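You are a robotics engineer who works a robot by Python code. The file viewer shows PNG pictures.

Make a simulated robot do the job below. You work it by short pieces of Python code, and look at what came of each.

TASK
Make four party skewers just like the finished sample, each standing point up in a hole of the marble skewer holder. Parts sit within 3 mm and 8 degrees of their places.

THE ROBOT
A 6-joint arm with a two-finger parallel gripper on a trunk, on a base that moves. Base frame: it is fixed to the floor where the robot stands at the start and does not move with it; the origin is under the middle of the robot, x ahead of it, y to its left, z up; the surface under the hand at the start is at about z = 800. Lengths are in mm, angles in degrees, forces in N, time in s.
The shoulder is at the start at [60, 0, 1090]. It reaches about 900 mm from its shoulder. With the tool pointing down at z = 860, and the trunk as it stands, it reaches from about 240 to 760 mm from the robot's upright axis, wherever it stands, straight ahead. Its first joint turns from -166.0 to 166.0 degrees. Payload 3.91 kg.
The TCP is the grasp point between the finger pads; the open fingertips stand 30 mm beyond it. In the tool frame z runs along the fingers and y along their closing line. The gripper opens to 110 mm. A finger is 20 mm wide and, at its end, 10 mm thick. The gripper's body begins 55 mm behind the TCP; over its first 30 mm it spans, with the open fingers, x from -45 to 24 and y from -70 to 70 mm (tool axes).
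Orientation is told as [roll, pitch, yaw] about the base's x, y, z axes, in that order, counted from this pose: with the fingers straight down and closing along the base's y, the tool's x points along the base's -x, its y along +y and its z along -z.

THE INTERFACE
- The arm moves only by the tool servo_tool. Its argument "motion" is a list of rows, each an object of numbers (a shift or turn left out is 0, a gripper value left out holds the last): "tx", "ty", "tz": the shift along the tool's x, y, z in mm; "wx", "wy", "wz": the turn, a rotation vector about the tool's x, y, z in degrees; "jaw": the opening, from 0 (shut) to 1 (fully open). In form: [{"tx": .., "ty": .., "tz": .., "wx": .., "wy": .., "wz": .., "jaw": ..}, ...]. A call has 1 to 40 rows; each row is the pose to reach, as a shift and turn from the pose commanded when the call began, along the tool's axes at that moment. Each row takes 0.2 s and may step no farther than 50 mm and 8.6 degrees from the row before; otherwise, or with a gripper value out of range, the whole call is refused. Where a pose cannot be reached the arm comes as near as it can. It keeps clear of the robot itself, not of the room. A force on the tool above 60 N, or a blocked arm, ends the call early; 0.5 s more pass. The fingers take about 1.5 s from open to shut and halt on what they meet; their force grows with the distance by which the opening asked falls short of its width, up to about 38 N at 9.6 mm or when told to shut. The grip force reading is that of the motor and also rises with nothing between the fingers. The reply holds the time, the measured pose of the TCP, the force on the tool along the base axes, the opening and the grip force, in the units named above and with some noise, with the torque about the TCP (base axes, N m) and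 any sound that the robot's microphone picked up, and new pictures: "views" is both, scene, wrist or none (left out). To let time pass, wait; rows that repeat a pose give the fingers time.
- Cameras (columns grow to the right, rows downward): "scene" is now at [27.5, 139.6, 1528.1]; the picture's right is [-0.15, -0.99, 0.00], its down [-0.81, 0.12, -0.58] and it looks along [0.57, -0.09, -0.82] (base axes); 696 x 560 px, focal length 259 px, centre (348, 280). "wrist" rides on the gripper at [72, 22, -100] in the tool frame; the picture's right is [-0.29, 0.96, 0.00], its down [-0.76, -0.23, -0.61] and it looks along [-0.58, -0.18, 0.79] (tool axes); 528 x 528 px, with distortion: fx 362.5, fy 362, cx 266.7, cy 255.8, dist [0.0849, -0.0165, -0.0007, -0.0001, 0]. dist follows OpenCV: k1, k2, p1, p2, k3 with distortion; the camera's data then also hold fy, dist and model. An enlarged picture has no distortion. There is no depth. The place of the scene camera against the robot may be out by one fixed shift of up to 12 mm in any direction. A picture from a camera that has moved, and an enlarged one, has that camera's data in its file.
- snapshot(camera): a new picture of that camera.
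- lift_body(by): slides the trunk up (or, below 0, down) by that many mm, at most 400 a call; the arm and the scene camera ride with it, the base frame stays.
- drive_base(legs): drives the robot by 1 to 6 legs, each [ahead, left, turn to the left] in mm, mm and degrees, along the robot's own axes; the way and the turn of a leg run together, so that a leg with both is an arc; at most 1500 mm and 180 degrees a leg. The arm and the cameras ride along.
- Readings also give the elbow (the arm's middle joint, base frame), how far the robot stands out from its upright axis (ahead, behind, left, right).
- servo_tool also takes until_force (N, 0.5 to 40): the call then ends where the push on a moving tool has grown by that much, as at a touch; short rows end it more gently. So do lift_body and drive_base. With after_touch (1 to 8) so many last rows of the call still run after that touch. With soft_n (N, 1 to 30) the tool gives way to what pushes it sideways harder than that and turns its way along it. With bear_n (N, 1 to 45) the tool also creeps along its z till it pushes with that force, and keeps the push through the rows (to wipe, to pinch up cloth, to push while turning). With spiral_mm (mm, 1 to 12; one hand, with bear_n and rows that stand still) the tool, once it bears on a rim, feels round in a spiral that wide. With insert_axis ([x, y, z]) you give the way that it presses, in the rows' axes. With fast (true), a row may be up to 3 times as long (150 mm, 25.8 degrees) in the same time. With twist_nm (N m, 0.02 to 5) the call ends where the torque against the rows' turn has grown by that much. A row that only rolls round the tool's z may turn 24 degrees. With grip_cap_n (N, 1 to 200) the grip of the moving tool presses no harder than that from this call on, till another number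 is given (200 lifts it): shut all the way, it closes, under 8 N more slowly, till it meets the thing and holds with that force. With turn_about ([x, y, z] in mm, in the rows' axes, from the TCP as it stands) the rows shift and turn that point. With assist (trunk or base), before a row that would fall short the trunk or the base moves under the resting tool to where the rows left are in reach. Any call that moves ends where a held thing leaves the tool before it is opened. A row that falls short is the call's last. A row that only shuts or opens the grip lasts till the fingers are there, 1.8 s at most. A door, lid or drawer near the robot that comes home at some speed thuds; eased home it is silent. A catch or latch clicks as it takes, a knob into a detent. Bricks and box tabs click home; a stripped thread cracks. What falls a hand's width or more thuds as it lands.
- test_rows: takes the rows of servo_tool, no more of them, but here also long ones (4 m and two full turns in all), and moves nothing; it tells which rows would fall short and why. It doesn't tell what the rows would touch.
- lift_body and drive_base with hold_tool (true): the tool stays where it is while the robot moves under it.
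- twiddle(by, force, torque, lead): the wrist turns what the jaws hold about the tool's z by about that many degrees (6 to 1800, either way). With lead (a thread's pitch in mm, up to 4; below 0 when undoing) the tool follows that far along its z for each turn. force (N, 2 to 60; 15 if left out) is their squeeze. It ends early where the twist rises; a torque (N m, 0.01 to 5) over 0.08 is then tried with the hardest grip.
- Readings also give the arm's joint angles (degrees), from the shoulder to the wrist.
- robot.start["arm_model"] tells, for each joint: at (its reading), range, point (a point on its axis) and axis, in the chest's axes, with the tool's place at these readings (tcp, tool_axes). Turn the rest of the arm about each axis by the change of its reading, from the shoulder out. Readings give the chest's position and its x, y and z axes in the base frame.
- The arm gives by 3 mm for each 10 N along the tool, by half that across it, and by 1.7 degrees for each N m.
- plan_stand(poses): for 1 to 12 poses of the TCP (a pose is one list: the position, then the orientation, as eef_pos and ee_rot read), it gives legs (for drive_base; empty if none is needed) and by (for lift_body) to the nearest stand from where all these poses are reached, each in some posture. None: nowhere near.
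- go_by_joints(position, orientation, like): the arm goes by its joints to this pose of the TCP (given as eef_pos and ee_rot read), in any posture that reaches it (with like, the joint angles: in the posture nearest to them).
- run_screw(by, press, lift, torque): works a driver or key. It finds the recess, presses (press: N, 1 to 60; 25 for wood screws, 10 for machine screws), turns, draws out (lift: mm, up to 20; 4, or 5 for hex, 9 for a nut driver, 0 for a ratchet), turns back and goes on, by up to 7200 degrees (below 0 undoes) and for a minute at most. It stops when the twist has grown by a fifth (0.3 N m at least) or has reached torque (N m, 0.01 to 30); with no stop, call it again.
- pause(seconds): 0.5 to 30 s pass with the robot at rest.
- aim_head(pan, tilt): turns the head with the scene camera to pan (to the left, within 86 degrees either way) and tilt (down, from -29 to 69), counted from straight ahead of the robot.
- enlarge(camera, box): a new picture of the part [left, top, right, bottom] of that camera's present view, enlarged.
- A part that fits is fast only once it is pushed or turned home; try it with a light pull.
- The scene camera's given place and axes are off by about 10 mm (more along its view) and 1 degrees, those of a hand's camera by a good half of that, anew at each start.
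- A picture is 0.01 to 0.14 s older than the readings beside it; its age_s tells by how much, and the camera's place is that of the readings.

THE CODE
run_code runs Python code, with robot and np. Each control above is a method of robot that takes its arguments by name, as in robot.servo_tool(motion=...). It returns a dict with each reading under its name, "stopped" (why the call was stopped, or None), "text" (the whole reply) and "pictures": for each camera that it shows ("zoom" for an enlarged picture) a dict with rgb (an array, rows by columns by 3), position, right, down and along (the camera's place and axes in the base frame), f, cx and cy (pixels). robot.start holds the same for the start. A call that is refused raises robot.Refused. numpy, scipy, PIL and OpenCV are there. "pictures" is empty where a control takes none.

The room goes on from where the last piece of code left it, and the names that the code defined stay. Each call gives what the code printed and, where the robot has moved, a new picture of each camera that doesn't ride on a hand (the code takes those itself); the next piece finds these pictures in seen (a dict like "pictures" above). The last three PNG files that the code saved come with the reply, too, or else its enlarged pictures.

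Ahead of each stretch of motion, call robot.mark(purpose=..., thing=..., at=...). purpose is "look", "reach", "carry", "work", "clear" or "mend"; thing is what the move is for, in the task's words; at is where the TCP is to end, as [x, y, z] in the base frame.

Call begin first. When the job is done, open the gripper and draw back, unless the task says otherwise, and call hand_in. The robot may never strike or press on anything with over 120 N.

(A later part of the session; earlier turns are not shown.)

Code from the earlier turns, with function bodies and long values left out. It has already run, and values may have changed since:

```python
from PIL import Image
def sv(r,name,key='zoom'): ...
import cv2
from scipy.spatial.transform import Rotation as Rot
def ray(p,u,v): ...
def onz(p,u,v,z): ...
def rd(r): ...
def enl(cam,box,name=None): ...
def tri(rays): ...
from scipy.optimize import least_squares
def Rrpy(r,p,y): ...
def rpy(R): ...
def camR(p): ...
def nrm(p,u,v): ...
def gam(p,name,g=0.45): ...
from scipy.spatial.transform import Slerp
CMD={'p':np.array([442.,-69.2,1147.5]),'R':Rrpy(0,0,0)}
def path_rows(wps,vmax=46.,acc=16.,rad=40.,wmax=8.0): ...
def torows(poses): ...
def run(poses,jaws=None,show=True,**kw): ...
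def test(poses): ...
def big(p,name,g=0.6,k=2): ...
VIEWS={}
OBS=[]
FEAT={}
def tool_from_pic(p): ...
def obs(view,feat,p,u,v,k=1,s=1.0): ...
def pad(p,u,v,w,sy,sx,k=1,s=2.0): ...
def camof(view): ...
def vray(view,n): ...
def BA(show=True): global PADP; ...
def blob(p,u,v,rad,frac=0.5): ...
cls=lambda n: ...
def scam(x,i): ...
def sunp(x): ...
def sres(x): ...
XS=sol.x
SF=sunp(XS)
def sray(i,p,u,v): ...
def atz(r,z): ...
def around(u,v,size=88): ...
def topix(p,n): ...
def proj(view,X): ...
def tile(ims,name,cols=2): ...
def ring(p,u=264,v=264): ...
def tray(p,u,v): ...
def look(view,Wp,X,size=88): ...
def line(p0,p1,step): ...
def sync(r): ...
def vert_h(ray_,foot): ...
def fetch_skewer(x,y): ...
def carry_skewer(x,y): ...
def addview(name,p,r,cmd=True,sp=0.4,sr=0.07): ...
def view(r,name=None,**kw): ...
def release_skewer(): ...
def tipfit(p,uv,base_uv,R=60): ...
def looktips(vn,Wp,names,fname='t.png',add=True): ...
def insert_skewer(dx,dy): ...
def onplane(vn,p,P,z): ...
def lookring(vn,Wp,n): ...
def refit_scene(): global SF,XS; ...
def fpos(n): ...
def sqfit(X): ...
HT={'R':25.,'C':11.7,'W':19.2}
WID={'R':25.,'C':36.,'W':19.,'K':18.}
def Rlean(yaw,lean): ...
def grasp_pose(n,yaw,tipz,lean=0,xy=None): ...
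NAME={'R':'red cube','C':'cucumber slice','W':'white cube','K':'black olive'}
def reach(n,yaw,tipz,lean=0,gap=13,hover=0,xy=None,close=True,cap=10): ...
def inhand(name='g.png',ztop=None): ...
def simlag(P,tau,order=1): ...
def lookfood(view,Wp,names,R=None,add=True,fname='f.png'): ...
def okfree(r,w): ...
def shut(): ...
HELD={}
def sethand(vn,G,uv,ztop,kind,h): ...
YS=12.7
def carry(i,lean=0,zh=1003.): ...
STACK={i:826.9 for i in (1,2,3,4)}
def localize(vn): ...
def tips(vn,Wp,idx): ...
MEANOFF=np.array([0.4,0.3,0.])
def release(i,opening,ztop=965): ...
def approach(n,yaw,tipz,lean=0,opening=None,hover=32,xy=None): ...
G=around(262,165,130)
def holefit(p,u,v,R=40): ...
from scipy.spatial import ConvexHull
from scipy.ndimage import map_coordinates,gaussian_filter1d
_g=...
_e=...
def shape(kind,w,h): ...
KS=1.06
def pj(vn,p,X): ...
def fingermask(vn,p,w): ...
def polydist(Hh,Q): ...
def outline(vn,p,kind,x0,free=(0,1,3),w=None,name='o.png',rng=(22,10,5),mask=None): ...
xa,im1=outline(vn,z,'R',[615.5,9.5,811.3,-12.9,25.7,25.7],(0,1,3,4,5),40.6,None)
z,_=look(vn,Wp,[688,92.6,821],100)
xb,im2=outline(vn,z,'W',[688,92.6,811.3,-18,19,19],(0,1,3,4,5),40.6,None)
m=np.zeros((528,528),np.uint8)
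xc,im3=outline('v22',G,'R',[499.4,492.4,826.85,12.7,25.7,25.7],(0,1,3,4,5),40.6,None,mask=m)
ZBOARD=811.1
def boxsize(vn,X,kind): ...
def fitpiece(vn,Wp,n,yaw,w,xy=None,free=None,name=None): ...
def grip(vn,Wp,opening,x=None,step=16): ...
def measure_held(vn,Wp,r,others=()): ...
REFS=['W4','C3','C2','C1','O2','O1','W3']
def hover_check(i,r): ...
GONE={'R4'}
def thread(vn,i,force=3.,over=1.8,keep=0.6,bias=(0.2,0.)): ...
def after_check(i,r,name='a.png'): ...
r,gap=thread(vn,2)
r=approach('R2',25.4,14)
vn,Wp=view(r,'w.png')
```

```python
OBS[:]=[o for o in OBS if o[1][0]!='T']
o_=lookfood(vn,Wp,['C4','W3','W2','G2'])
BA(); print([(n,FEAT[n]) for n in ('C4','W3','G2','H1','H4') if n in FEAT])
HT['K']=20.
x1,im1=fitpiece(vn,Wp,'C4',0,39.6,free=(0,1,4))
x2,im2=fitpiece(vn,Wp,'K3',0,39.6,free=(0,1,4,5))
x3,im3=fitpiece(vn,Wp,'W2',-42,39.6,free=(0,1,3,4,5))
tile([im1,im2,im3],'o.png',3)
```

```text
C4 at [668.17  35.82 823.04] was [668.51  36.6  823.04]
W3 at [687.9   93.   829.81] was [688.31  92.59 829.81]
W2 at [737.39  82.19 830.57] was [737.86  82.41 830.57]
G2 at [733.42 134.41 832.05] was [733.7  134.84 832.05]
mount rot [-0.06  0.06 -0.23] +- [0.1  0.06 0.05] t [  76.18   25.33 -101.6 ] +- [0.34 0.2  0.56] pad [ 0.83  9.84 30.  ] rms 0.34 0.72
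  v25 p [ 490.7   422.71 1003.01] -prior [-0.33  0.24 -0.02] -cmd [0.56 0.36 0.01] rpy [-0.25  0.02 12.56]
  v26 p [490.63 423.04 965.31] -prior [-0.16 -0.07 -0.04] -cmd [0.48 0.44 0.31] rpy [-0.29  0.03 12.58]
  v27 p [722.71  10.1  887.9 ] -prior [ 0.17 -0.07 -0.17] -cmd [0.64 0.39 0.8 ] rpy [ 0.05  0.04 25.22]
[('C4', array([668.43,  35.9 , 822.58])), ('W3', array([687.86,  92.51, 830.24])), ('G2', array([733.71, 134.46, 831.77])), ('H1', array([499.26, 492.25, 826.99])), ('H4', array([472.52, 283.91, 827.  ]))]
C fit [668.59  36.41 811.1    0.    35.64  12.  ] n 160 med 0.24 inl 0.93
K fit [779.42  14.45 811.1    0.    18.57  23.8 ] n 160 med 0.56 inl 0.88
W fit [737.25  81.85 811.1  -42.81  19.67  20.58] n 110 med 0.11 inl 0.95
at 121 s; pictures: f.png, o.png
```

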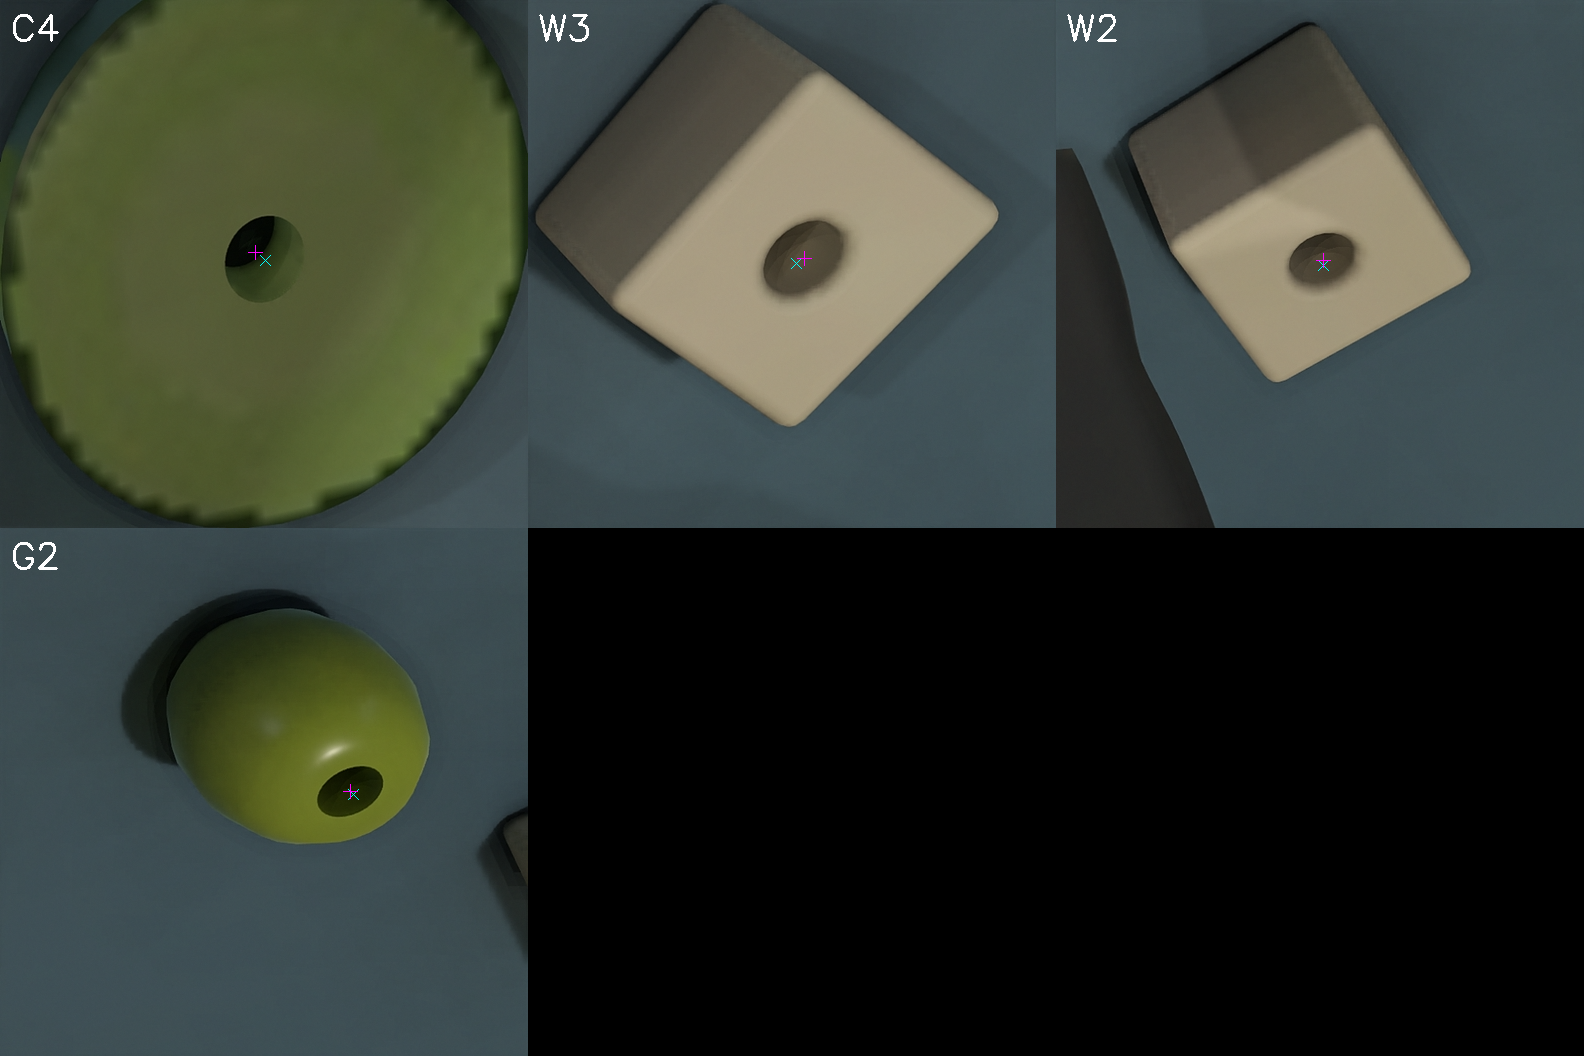

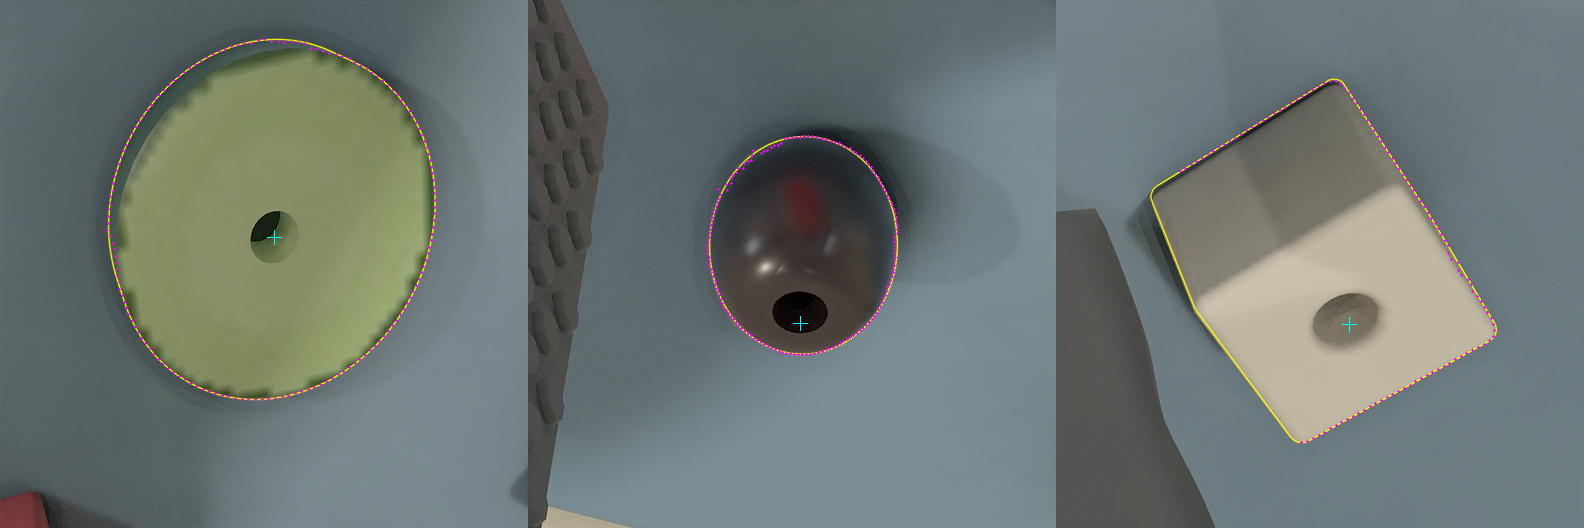

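```python
OBS[:]=[o for o in OBS if not(o[0]==vn and o[1]=='C4')]; FEAT['C4']=np.array([668.7,36.4,822.6])
ZBOARD=810.5; HT.update(R=26.,W=20.,C=12.,K=21.4); WID['K']=18.6; KS=1.18
for n in ('K1','K2','K3','K4'):
    o,R_=scam(XS,1); d=SF[n]-o; SF[n]=o+d*(ZBOARD+21.4-o[2])/d[2]
print([SF[n] for n in ('K1','K2','K3','K4')])
r,vn,Wp=grip(vn,Wp,39.6); measure_held(vn,Wp,r,['W3','G2']); GONE.add('R2')
r=carry(3); vn,Wp,sh=hover_check(3,r)
```

```text
[array([795.56, 291.47, 831.9 ]), array([814.42,  60.53, 831.9 ]), array([781.8 ,  14.77, 831.9 ]), array([768.81, -33.27, 831.9 ])]
R fit [722.07   9.87 810.5   25.19  26.    26.  ] n 160 med 0.43 inl 0.83
t 121.9 rows 4 stopped None | pos [721.3, 9.1, 856.5] d [-0.35 -0.5   2.  ] rot [0.1, 0.1, 25.2] F [0.2, 0.7, -0.3] T [-0.01, 0.01, 0.04] w 39.6 g 0.0 chest z 1089.4
    ["joints allow a turn about the tool's z of: [210.0, -130.0]"]
t 123.2 rows 1 stopped None | pos [721.7, 9.4, 856.6] d [ 0.05 -0.2   2.1 ] rot [0.1, 0.2, 25.1] F [0.0, 0.7, 1.1] T [0.0, 0.01, -0.01] w 25.7 g 9.7 chest z 1089.4
    ['mean force: [-0.06, 0.25, -0.15]', "joints allow a turn about the tool's z of: [210.0, -130.0]"]
W3 at [687.97  92.27 830.24] was [687.86  92.51 830.24]
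view-cmd [0.3  0.06 0.84] rpy [ 0.11  0.19 25.15] n 1 max res 0.3
R fit [721.84   9.51 810.5   24.92  26.    26.  ] n 79 med 0.47 inl 1.0
in hand bottom [ 0.02 -0.17 44.84] dyaw -0.2
t 127.2 rows 15 stopped None | pos [481.3, 358.5, 1003.6] d [0.55 1.75 0.6 ] rot [-0.2, 0.0, 12.7] F [0.1, 0.2, -0.7] T [0.0, 0.03, 0.01] w 25.7 g 9.7 chest z 1089.4
    ["joints allow a turn about the tool's z of: [160.0, -180.0]"]
H3 ring d [0.8  0.08] r 6.92 293
H4 ring d [0.85 0.08] r 6.89 303
W4 not found
C3 at [646.33 226.49 823.05] was [645.44 226.42 823.05]
C2 not found
O2 at [597.21 158.33 830.64] was [596.41 158.12 830.64]
O1 at [662.91 145.33 830.3 ] was [661.84 145.35 830.3 ]
W3 at [689.16  92.24 830.24] was [687.86  92.51 830.24]
view-cmd [0.08 0.72 0.05] rpy [-0.14  0.07 12.68] n 6 max res 1.3
T3 pred [263.58 262.29] found [265.12 261.53]
T3 [481.   356.93 917.6 ] rel hole [-0.44  3.58] moved [-0.06  0.14]
R fit [480.8  357.27 958.21  12.64  26.    26.  ] n 79 med 0.24 inl 1.0
held shift [-0.02  0.08] bottom-tip [-0.18  0.26 40.61]
at 127 s; pictures: scene, w.png, t.png, o.png
```

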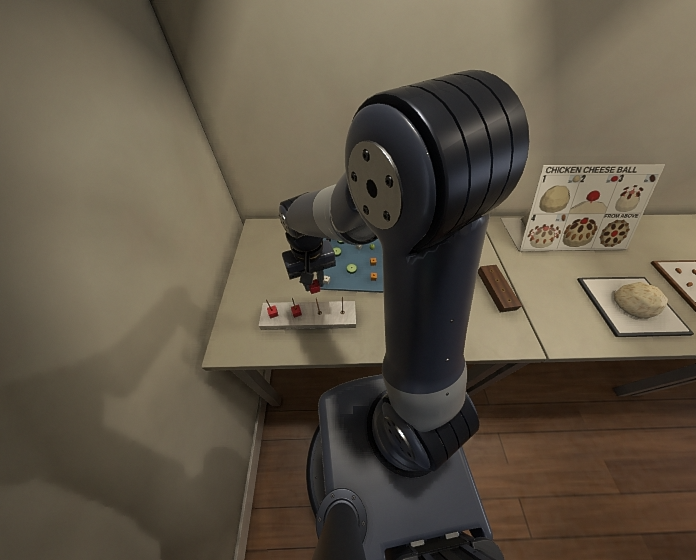

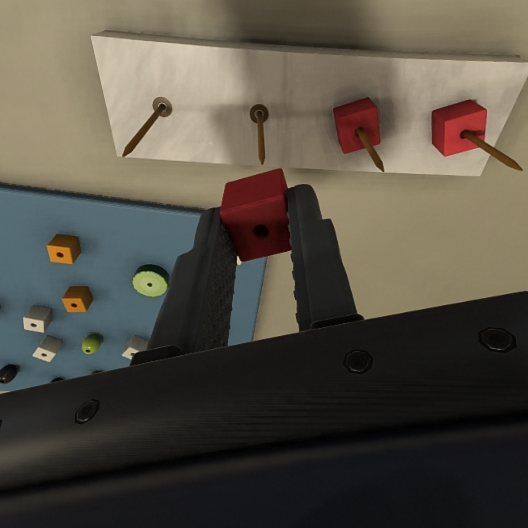

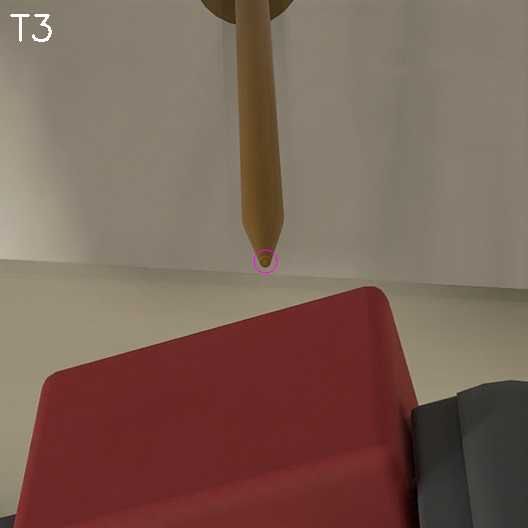

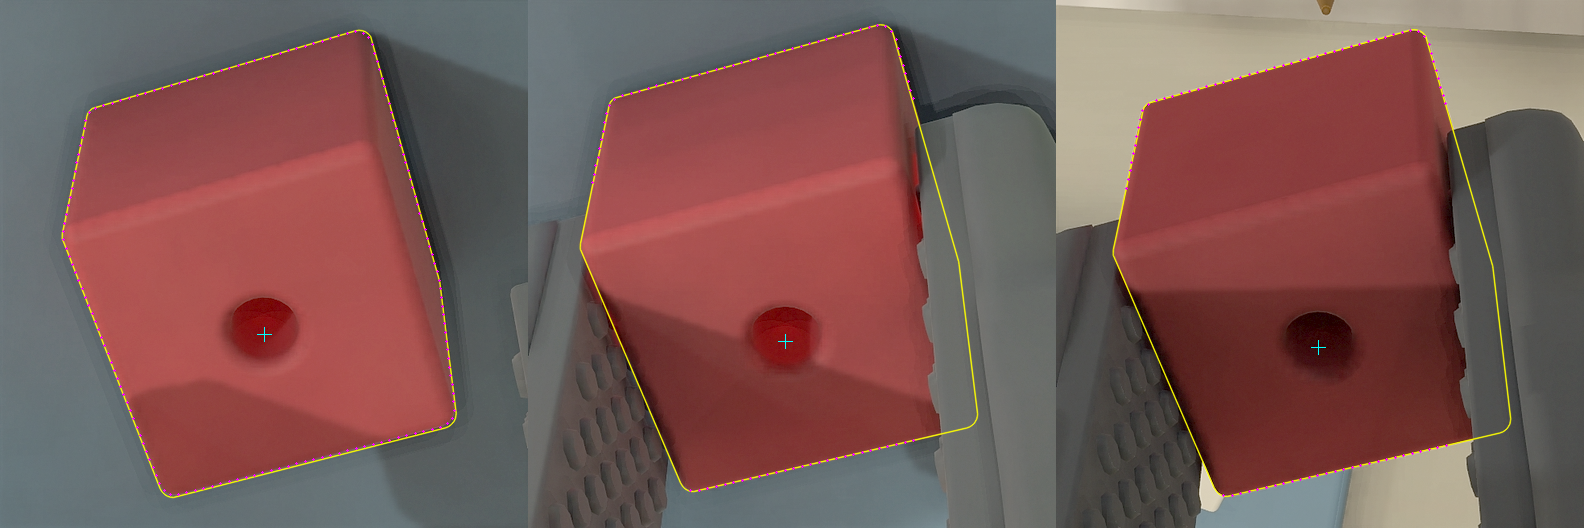

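```python
r,gap=thread(vn,3)
assert abs(gap)<2.2
r=release(3,40); after_check(3,r)
def approach(n,yaw,tipz,lean=0,opening=None,hover=32,xy=None):
    p,R=grasp_pose(n,yaw,tipz,lean,xy); c=CMD['p']
    d=p[:2]-c[:2]; L=np.linalg.norm(d); u=d/L; a=min(70,L*0.4)
    wps=[dict(p=[*(c[:2]+u*a),c[2]+3],rad=40,R=Slerp([0,1],Rot.from_matrix([CMD['R'],R]))([a/L]).as_matrix()[0]),
         dict(p=[p[0],p[1],p[2]+hover+35],R=R,rad=60),dict(p=[p[0],p[1],p[2]+hover],v=25)]
    ps=path_rows(wps); t=test(ps+[(p,R)]); assert t=='every row is in reach',t
    HELD['plan']=(n,yaw,tipz,lean); robot.mark(purpose='reach',thing=NAME[n[0]],at=[float(x) for x in p])
    return run(ps,{0:opening} if opening else None)
r=approach('R1',35,14,lean=15); vn,Wp=view(r,'w.png'); print(r['joint angles'],r['stands out'])
```

```text
correction [ 0.26 -0.09] then [ 0.44 -3.58] contact z 871.7
t 134.2 rows 31 stopped stopped in row 31: the force on the tool changed by as much as was asked; the commanded pose now lies on the row's line, as far along as the tool got | pos [481.1, 352.8, 872.1] d [-0.34 -0.28  2.19] rot [-0.2, 0.0, 12.7] F [-1.1, 0.3, 1.2] T [-0.02, -0.03, 0.03] w 25.7 g 9.6 chest z 1089.4
    ["joints allow a turn about the tool's z of: [160.0, -180.0]", "stopped in row 31: the force on the tool changed by as much as was asked; the commanded pose now lies on the row's line, as far along as the tool got"]
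z 871.8 above expected contact 0.1
t 136.0 rows 6 stopped None | pos [483.2, 352.6, 966.1] d [ 1.76 -0.48  1.1 ] rot [-0.2, 0.0, 12.7] F [0.1, -0.2, 0.4] T [0.0, 0.02, 0.01] w 40.4 g 0.1 chest z 1089.4
    ["joints allow a turn about the tool's z of: [160.0, -180.0]"]
H4 ring d [ 0.17 -0.22] r 6.91 341
W4 at [606.58 319.42 830.95] was [606.41 319.64 830.95]
C3 not found
O2 at [596.69 157.78 830.64] was [596.41 158.12 830.64]
O1 at [662.6  144.82 830.3 ] was [661.84 145.35 830.3 ]
W3 at [688.95  91.53 830.24] was [687.86  92.51 830.24]
view-cmd [0.79 0.29 0.13] rpy [-0.13  0.06 12.7 ] n 5 max res 0.7
T3 pred [262.2  265.16] found [212.8  269.47]
T4 pred [258.83 261.68] found [255.5  260.74]
T3 [481.12 353.14 917.6 ] rel hole [-0.32 -0.21] moved [ 0.11 -3.79]
T4 [472.58 283.52 917.6 ] rel hole [ 0.06 -0.39] moved [0. 0.]
R fit [481.69 353.49 826.9   12.5   26.    26.  ] n 148 med 0.04 inl 1.0
placed rel hole [0.24 0.14]
t 139.2 rows 12 stopped None | pos [844.1, 265.4, 885.6] d [ 0.62  0.55 -0.01] rot [0.1, -15.0, 34.8] F [0.0, 0.5, -0.1] T [-0.01, -0.02, -0.02] w 40.4 g 0.1 chest z 1091.3
    ["joints allow a turn about the tool's z of: [200.0, -130.0]"]
[-3.1, 77.2, 0.0, 27.7, 8.9, 62.6, -34.9] [809.0, 296.0, 296.0, 296.0]
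at 139 s; pictures: scene, t.png, a.png, w.png
```

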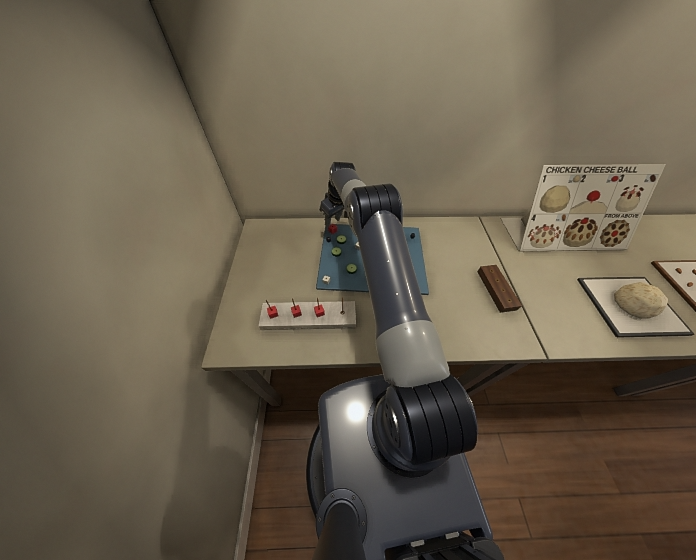

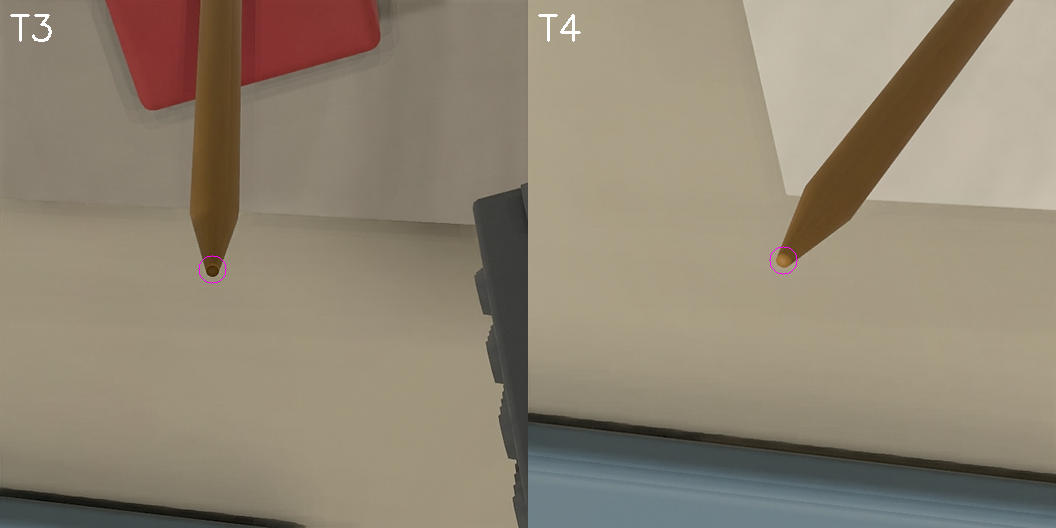

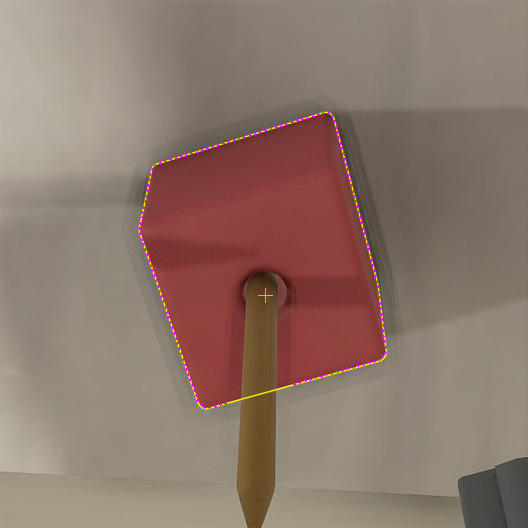

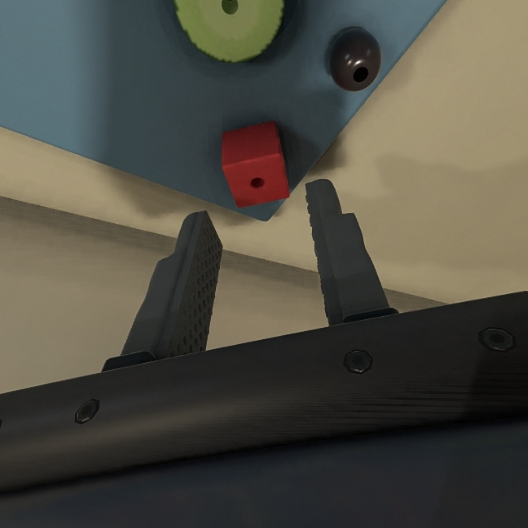

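```python
def carry(i,lean=0,zh=1003.):
    R=Rlean(YS,lean); T=FEAT['T%d'%i]; c=CMD['p']
    xy=T[:2]-(R@HELD['bot'])[:2]-[0.3,0.3]
    d=xy-c[:2]; L=np.linalg.norm(d); u=d/L
    wps=[dict(p=[c[0],c[1],c[2]+75],rad=50,v=30),dict(p=[*(xy-u*min(90,L*0.55)),zh+8],R=R,rad=50),dict(p=[*xy,zh],v=30)]
    ps=path_rows(wps); zf=STACK[i]-(R@HELD['bot'])[2]; t=test(ps+[(np.array([*xy,zf]),R)]); assert t=='every row is in reach',t
    robot.mark(purpose='carry',thing=NAME[HELD['kind']],at=[float(xy[0]),float(xy[1]),float(zf)])
    return run(ps)
zk,_=look(vn,Wp,fpos('K1')); hk=holefit(zk,*topix(zk,proj(vn,fpos('K1'))),90); print(hk, hk and atz(vray(vn,nrm(zk,hk[0],hk[1])),ZBOARD+21.2))
r,vn,Wp=grip(vn,Wp,40.4); measure_held(vn,Wp,r); GONE.add('R1')
r=carry(4,lean=15,zh=992.); vn,Wp,sh=hover_check(4,r)
```

```text
(262.28179931640625, 264.23352813720703, 77.31036376953125, 97.91668701171875) [795.73 291.35 831.7 ]
R fit [849.92 268.76 810.5   31.01  26.    26.  ] n 160 med 0.54 inl 0.92
t 140.5 rows 4 stopped None | pos [843.1, 265.8, 853.3] d [-0.55  0.62 -0.31] rot [0.2, -14.8, 30.7] F [0.1, -0.1, -0.7] T [0.05, -0.03, 0.01] w 40.4 g 0.1 chest z 1091.3
    ["joints allow a turn about the tool's z of: [200.0, -140.0]"]
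t 141.8 rows 1 stopped None | pos [843.1, 266.1, 853.3] d [-0.55  0.92 -0.31] rot [-0.1, -14.8, 30.9] F [-0.8, 0.2, -0.1] T [0.01, -0.02, 0.03] w 25.9 g 6.7 chest z 1091.3
    ['mean force: [-0.11, 0.09, -0.05]', "joints allow a turn about the tool's z of: [200.0, -140.0]"]
R fit [849.96 268.95 810.5   30.63  26.    26.  ] n 83 med 0.48 inl 0.87
in hand bottom [ 4.27 -0.24 43.25] dyaw -0.2
t 145.7 rows 14 stopped None | pos [466.0, 282.3, 993.0] d [0.67 0.4  1.  ] rot [-0.1, -14.9, 12.6] F [-0.7, -0.3, 0.2] T [0.01, 0.01, -0.02] w 25.9 g 7.2 chest z 1090.1
    ["joints allow a turn about the tool's z of: [170.0, -170.0]"]
H4 ring d [-0.13 -0.02] r 6.94 339
W4 not found
C3 not found
C2 at [730.95 268.94 822.95] was [731.89 269.11 822.95]
C1 at [790.22 241.56 823.04] was [791.48 242.   823.04]
O2 at [595.83 158.27 830.64] was [596.41 158.12 830.64]
O1 at [661.27 145.49 830.3 ] was [661.84 145.35 830.3 ]
W3 at [687.33  92.52 830.24] was [687.86  92.51 830.24]
view-cmd [0.15 0.41 0.38] rpy [ -0.08 -14.95  12.62] n 5 max res 0.4
T4 pred [262.36 262.62] found [263.54 266.12]
T4 [472.93 283.59 917.6 ] rel hole [ 0.41 -0.32] moved [0.35 0.07]
R fit [472.3  283.62 949.49  12.4   26.    26.  ] n 82 med 0.45 inl 0.99
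held shift [-0.11  0.06] bottom-tip [-0.53 -0.03 31.89]
at 146 s; pictures: scene, w.png, t.png, o.png
```

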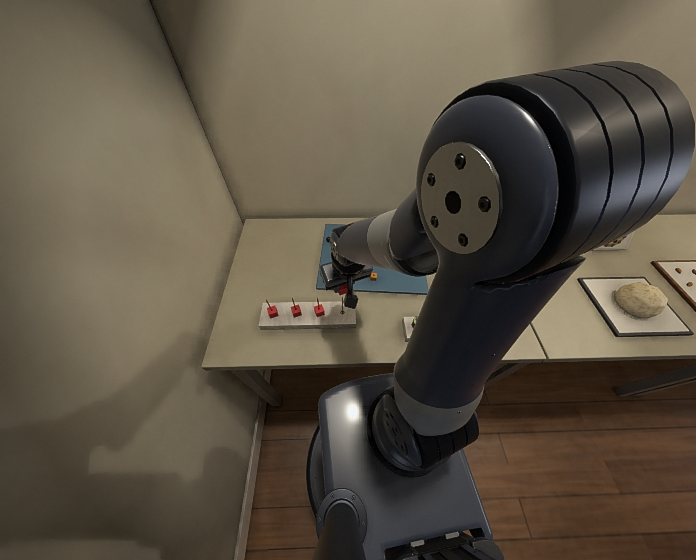

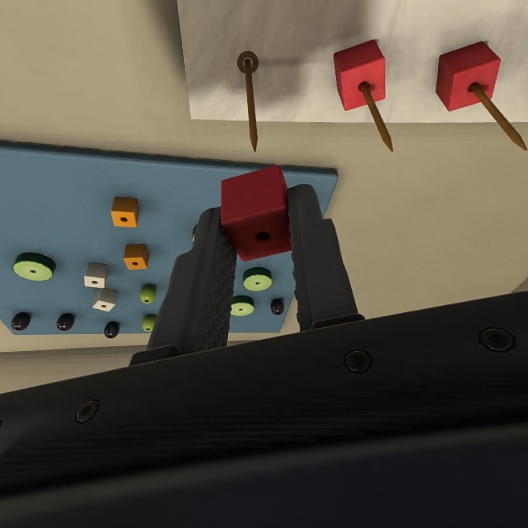

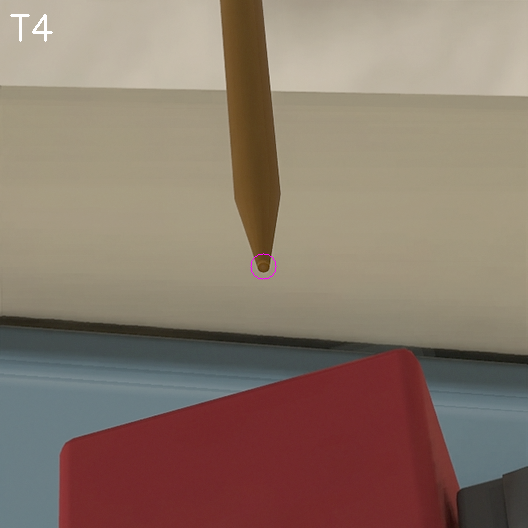

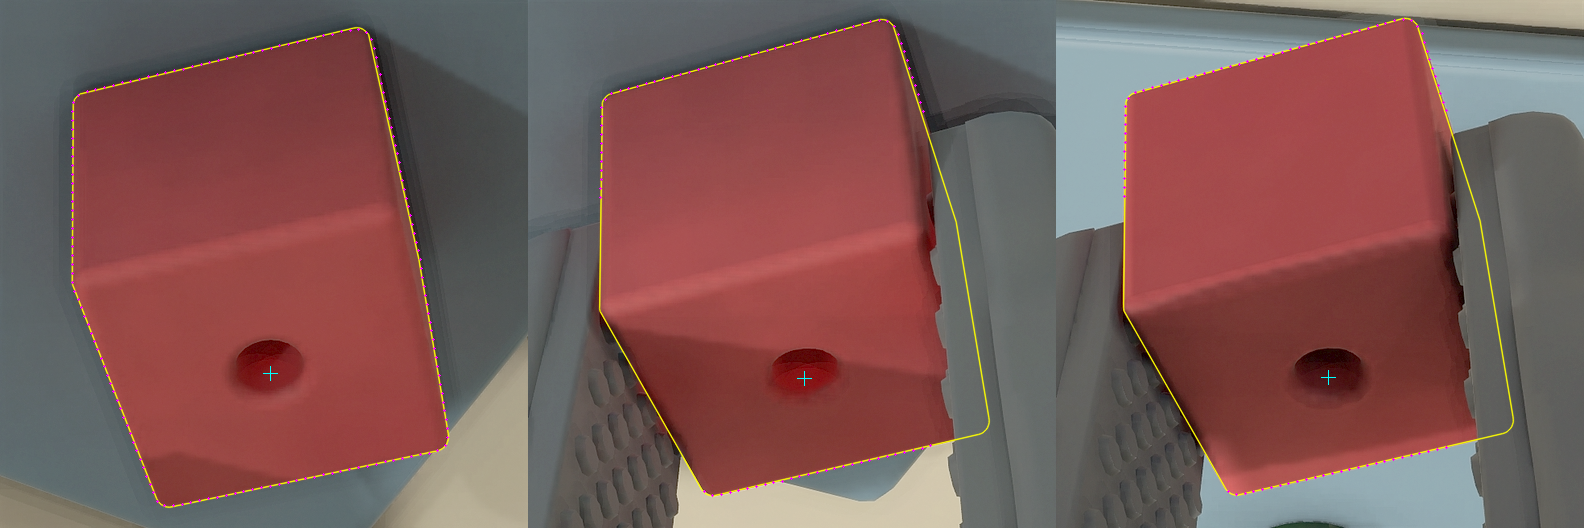

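```python
r,gap=thread(vn,4,bias=(0.3,0.))
assert abs(gap)<2.2
r=release(4,48); after_check(4,r)
r=approach('C3',12.7,3.5,hover=28); vn,Wp=view(r,'w.png')
```

```text
correction [0.73 0.08] then [-0.41  0.32] contact z 869.6
t 152.2 rows 29 stopped stopped in row 29: the force on the tool changed by as much as was asked; the commanded pose now lies on the row's line, as far along as the tool got | pos [466.0, 282.0, 869.9] d [ 0.36 -0.3   2.14] rot [-0.1, -14.9, 12.6] F [-0.1, 0.3, 1.8] T [0.01, -0.03, -0.01] w 25.9 g 6.7 chest z 1090.1
    ["joints allow a turn about the tool's z of: [170.0, -190.0]", "stopped in row 29: the force on the tool changed by as much as was asked; the commanded pose now lies on the row's line, as far along as the tool got"]
z 869.3 above expected contact -0.3
t 154.3 rows 6 stopped None | pos [464.9, 282.4, 966.1] d [-0.74  0.1   1.1 ] rot [-0.1, -14.9, 12.6] F [0.8, 0.7, -1.1] T [0.0, -0.02, 0.03] w 48.0 g 0.1 chest z 1090.1
    ["joints allow a turn about the tool's z of: [170.0, -170.0]"]
W4 at [606.65 320.14 830.95] was [606.41 319.64 830.95]
C3 not found
C2 at [732.19 269.93 822.95] was [731.89 269.11 822.95]
C1 at [791.31 242.52 823.04] was [791.48 242.   823.04]
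O2 at [596.9  159.07 830.64] was [596.41 158.12 830.64]
O1 at [662.53 146.25 830.3 ] was [661.84 145.35 830.3 ]
W3 at [688.61  93.23 830.24] was [687.86  92.51 830.24]
view-cmd [-0.47 -0.35  0.57] rpy [ -0.12 -14.92  12.57] n 5 max res 1.1
T4 pred [263.4  259.24] found [265.43 260.65]
T4 [473.09 283.73 917.6 ] rel hole [ 0.57 -0.18] moved [0.16 0.14]
R fit [472.39 283.76 826.9   12.33  26.    26.  ] n 150 med 0.03 inl 1.0
placed rel hole [-0.13 -0.15]
t 156.6 rows 8 stopped None | pos [646.1, 226.6, 873.1] d [0.66 0.18 1.1 ] rot [-0.2, 0.0, 12.7] F [-0.2, -0.3, 0.2] T [0.02, 0.01, -0.04] w 48.0 g 0.1 chest z 1090.6
    ["joints allow a turn about the tool's z of: [180.0, -160.0]"]
at 157 s; pictures: scene, t.png, a.png, w.png
```

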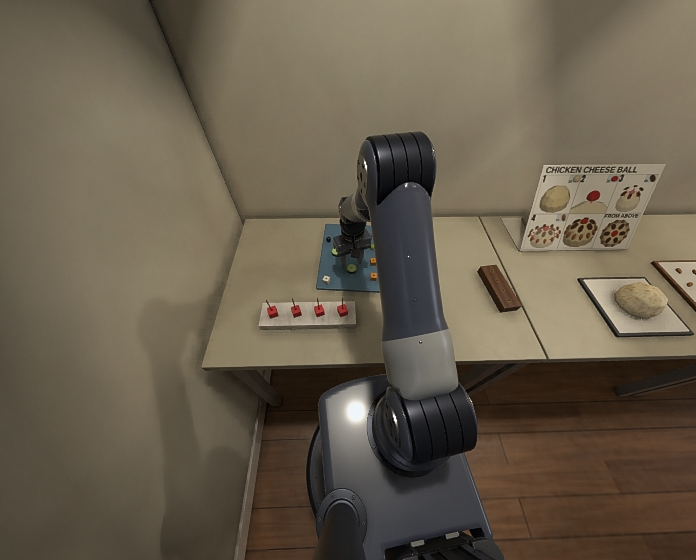

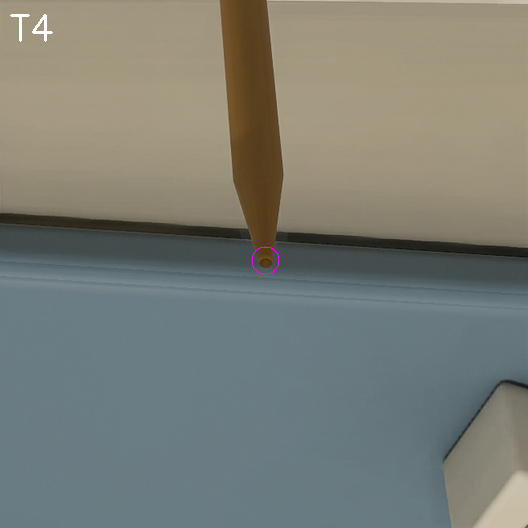

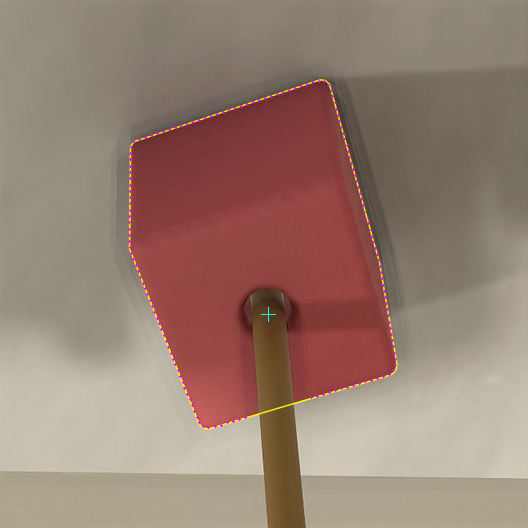

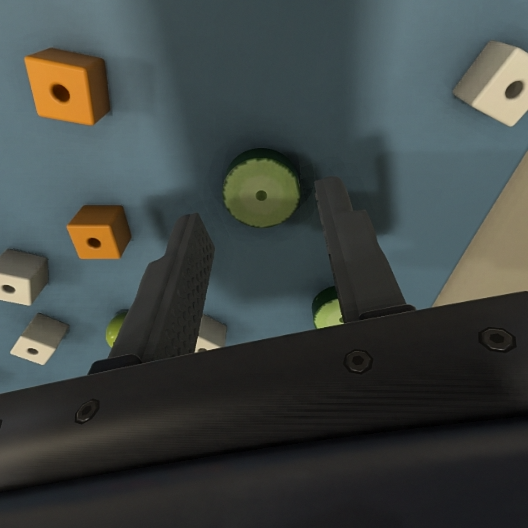

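```python
lookfood(vn,Wp,['O2','O1','W3','W4','W2'],fname=None); BA()
REFS=['W4','C2','C1','O2','O1','W3','G2','C4']
r,vn,Wp=grip(vn,Wp,48.); measure_held(vn,Wp,r,['O2','O1','W3']); GONE.add('C3')
r=carry(1); vn,Wp,sh=hover_check(1,r)
```

```text
O2 at [597.02 157.43 830.64] was [596.41 158.12 830.64]
O1 at [662.75 144.73 830.3 ] was [661.84 145.35 830.3 ]
W3 at [688.97  91.46 830.24] was [687.86  92.51 830.24]
W4 at [607.17 319.16 830.95] was [606.41 319.64 830.95]
W2 at [738.9   81.25 830.57] was [737.86  82.41 830.57]
mount rot [-0.06  0.07 -0.23] +- [0.08 0.05 0.05] t [  76.19   25.29 -101.67] +- [0.32 0.18 0.5 ] pad [ 0.83  9.84 29.97] rms 0.31 0.73
  v33 p [465.56 282.3  992.34] -prior [0.08 0.03 0.17] -cmd [0.24 0.4  0.34] rpy [ -0.09 -14.95  12.62]
  v34 p [465.33 281.98 965.52] -prior [-0.21 -0.5   0.01] -cmd [-0.31 -0.32  0.52] rpy [ -0.14 -14.92  12.56]
  v35 p [645.77 227.01 871.72] -prior [-0.39  0.39 -0.47] -cmd [ 0.33  0.59 -0.28] rpy [-0.19 -0.01 12.7 ]
C fit [645.79 226.57 810.5   12.7   36.    12.  ] n 160 med 0.48 inl 0.96
t 157.7 rows 4 stopped None | pos [645.2, 227.4, 844.2] d [-0.33  1.2   0.2 ] rot [-0.2, 0.0, 12.7] F [0.3, 0.2, 0.2] T [0.02, -0.01, 0.02] w 48.0 g 0.1 chest z 1090.6
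    ["joints allow a turn about the tool's z of: [180.0, -160.0]"]
t 159.1 rows 1 stopped None | pos [644.7, 226.7, 845.1] d [-0.83  0.5   1.1 ] rot [-0.2, 0.3, 12.7] F [0.5, 1.2, -0.9] T [0.0, 0.0, 0.01] w 35.2 g 9.6 chest z 1090.6
    ['mean force: [-0.08, -0.1, 0.09]', "joints allow a turn about the tool's z of: [180.0, -160.0]"]
O2 at [596.96 157.7  830.66] was [596.49 158.18 830.66]
O1 at [662.51 145.07 830.45] was [661.88 145.52 830.45]
view-cmd [-0.51  0.77  0.34] rpy [-0.18  0.24 12.68] n 2 max res 0.7
C fit [645.97 226.92 810.5   12.7   36.    12.  ] n 100 med 0.45 inl 0.94
in hand bottom [-1.07 -0.16 33.84] dyaw 0.0
t 162.9 rows 13 stopped None | pos [498.5, 492.1, 1003.3] d [0.34 0.46 0.3 ] rot [0.0, 0.0, 12.7] F [-0.2, -0.5, -0.4] T [-0.02, 0.03, 0.01] w 35.2 g 9.8 chest z 1090.4
    ["joints allow a turn about the tool's z of: [140.0, -190.0]"]
W4 at [607.13 319.62 830.71] was [606.73 319.52 830.71]
C2 at [732.59 268.95 822.79] was [732.18 269.08 822.79]
C1 at [792.87 241.11 822.36] was [792.06 241.62 822.36]
view-cmd [0.16 0.09 0.07] rpy [ 0.01  0.01 12.69] n 3 max res 0.5
T1 pred [266.3  260.83] found [287.92 221.54]
T1 [496.08 494.22 917.6 ] rel hole [-3.27  1.91] moved [-3.46  2.2 ]
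C fit [499.44 491.81 969.23  12.7   36.    12.  ] n 101 med 0.07 inl 1.0
held shift [ 0.05 -0.  ] bottom-tip [ 3.32 -2.41 51.63]
at 163 s; pictures: scene, w.png, t.png, o.png
```

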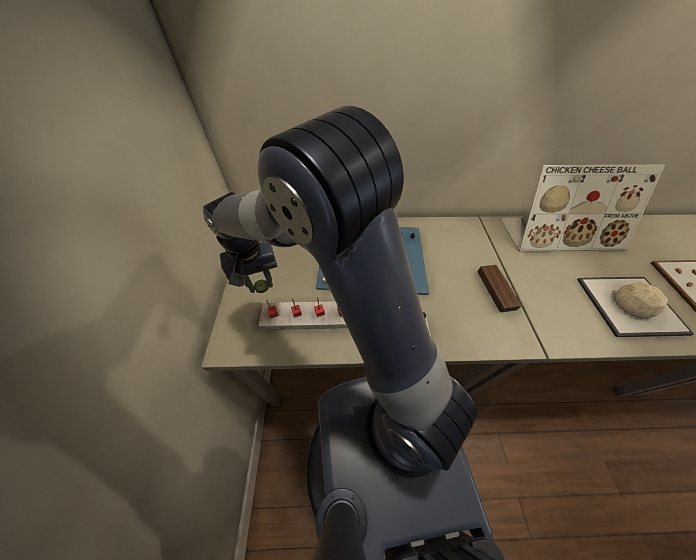

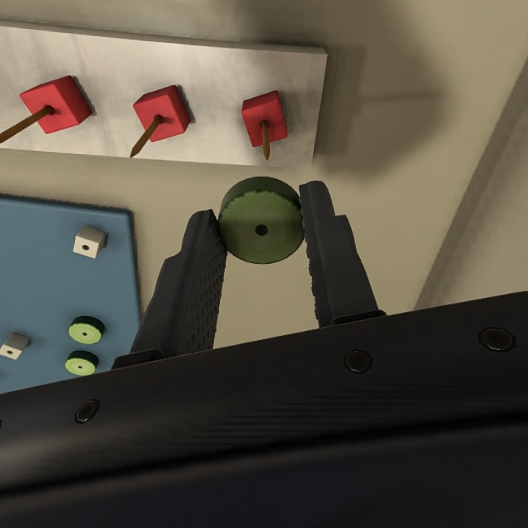

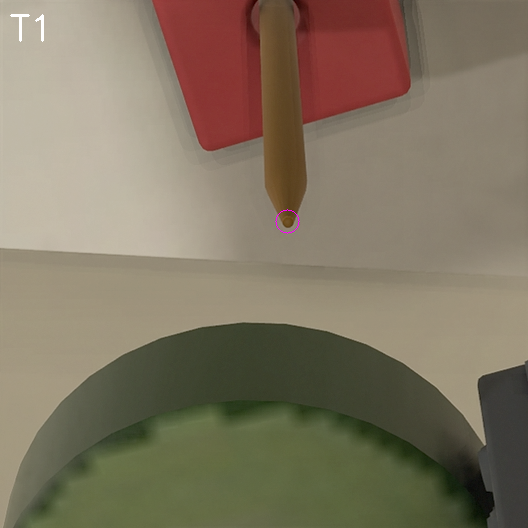

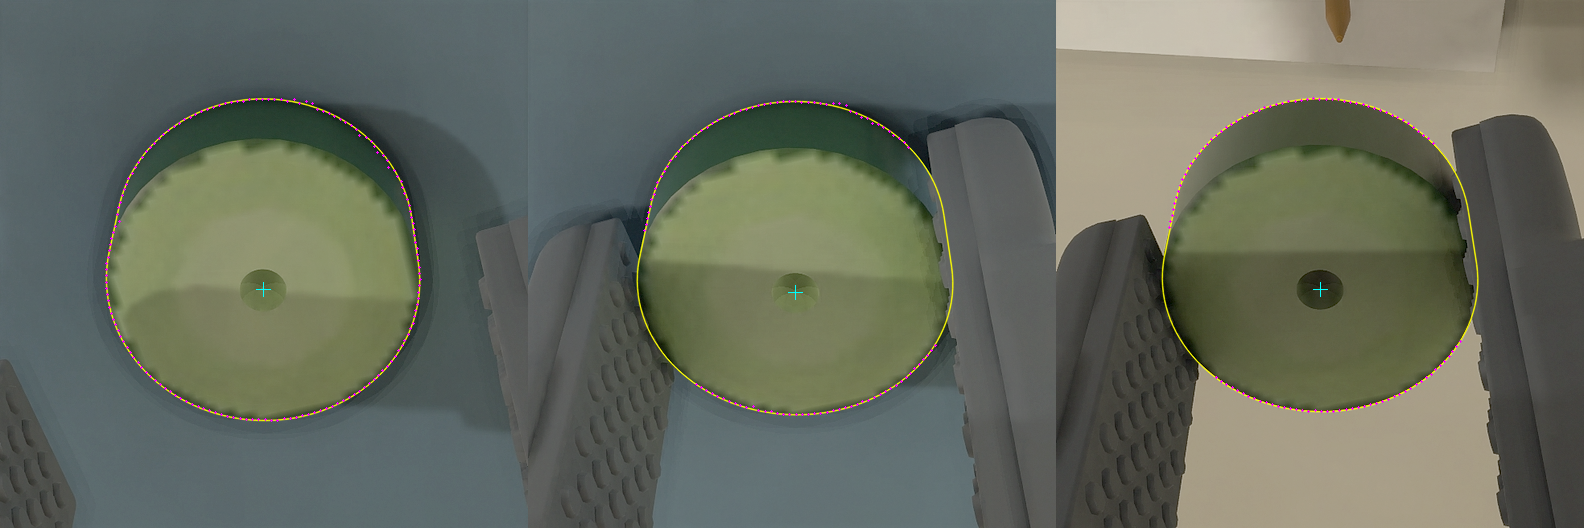

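```python
r,gap=thread(vn,1,bias=(0.1,0.))
assert abs(gap)<2.2
r=release(1,48); after_check(1,r)
r=approach('C2',12.7,3.5,hover=28); vn,Wp=view(r,'w.png')
```

```text
correction [-3.31  2.32] then [ 3.27 -1.91] contact z 886.7
t 169.0 rows 27 stopped stopped in row 27: the force on the tool changed by as much as was asked; the commanded pose now lies on the row's line, as far along as the tool got | pos [498.2, 491.8, 887.3] d [ 0.09 -0.25  2.4 ] rot [-0.1, 0.0, 12.7] F [0.5, -1.5, 2.1] T [-0.05, 0.02, 0.03] w 35.2 g 9.8 chest z 1090.4
    ["joints allow a turn about the tool's z of: [140.0, -200.0]", "stopped in row 27: the force on the tool changed by as much as was asked; the commanded pose now lies on the row's line, as far along as the tool got"]
z 886.5 above expected contact -0.2
t 170.8 rows 6 stopped None | pos [498.0, 492.2, 964.7] d [-0.11  0.15 -0.3 ] rot [-0.1, 0.1, 12.7] F [1.2, 0.5, -0.8] T [-0.01, 0.02, 0.0] w 48.2 g 0.0 chest z 1090.4
    ["joints allow a turn about the tool's z of: [140.0, -190.0]"]
W4 at [607.87 319.46 830.71] was [606.73 319.52 830.71]
C2 at [733.79 268.63 822.79] was [732.18 269.08 822.79]
view-cmd [-0.13 -0.16 -0.29] rpy [-0.08  0.11 12.67] n 2 max res 0.9
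T1 pred [263.13 261.19] found [252.3  302.43]
T2 pred [260.72 266.49] found [259.29 275.65]
T1 [499.55 493.14 917.6 ] rel hole [0.21 0.84] moved [ 3.47 -1.08]
T2 [490.75 422.06 917.6 ] rel hole [ 0.3  -0.75] moved [ 0.74 -0.36]
C fit [499.17 492.45 852.9   12.7   36.    12.  ] n 149 med 0.02 inl 0.97
placed rel hole [-0.17  0.15]
t 173.9 rows 11 stopped None | pos [732.3, 270.4, 873.3] d [0.12 1.32 1.3 ] rot [-0.1, 0.1, 12.7] F [-0.5, 0.4, 0.9] T [-0.01, 0.01, -0.03] w 48.2 g 0.1 chest z 1089.1
    ["joints allow a turn about the tool's z of: [170.0, -160.0]"]
at 174 s; pictures: scene, t.png, a.png, w.png
```

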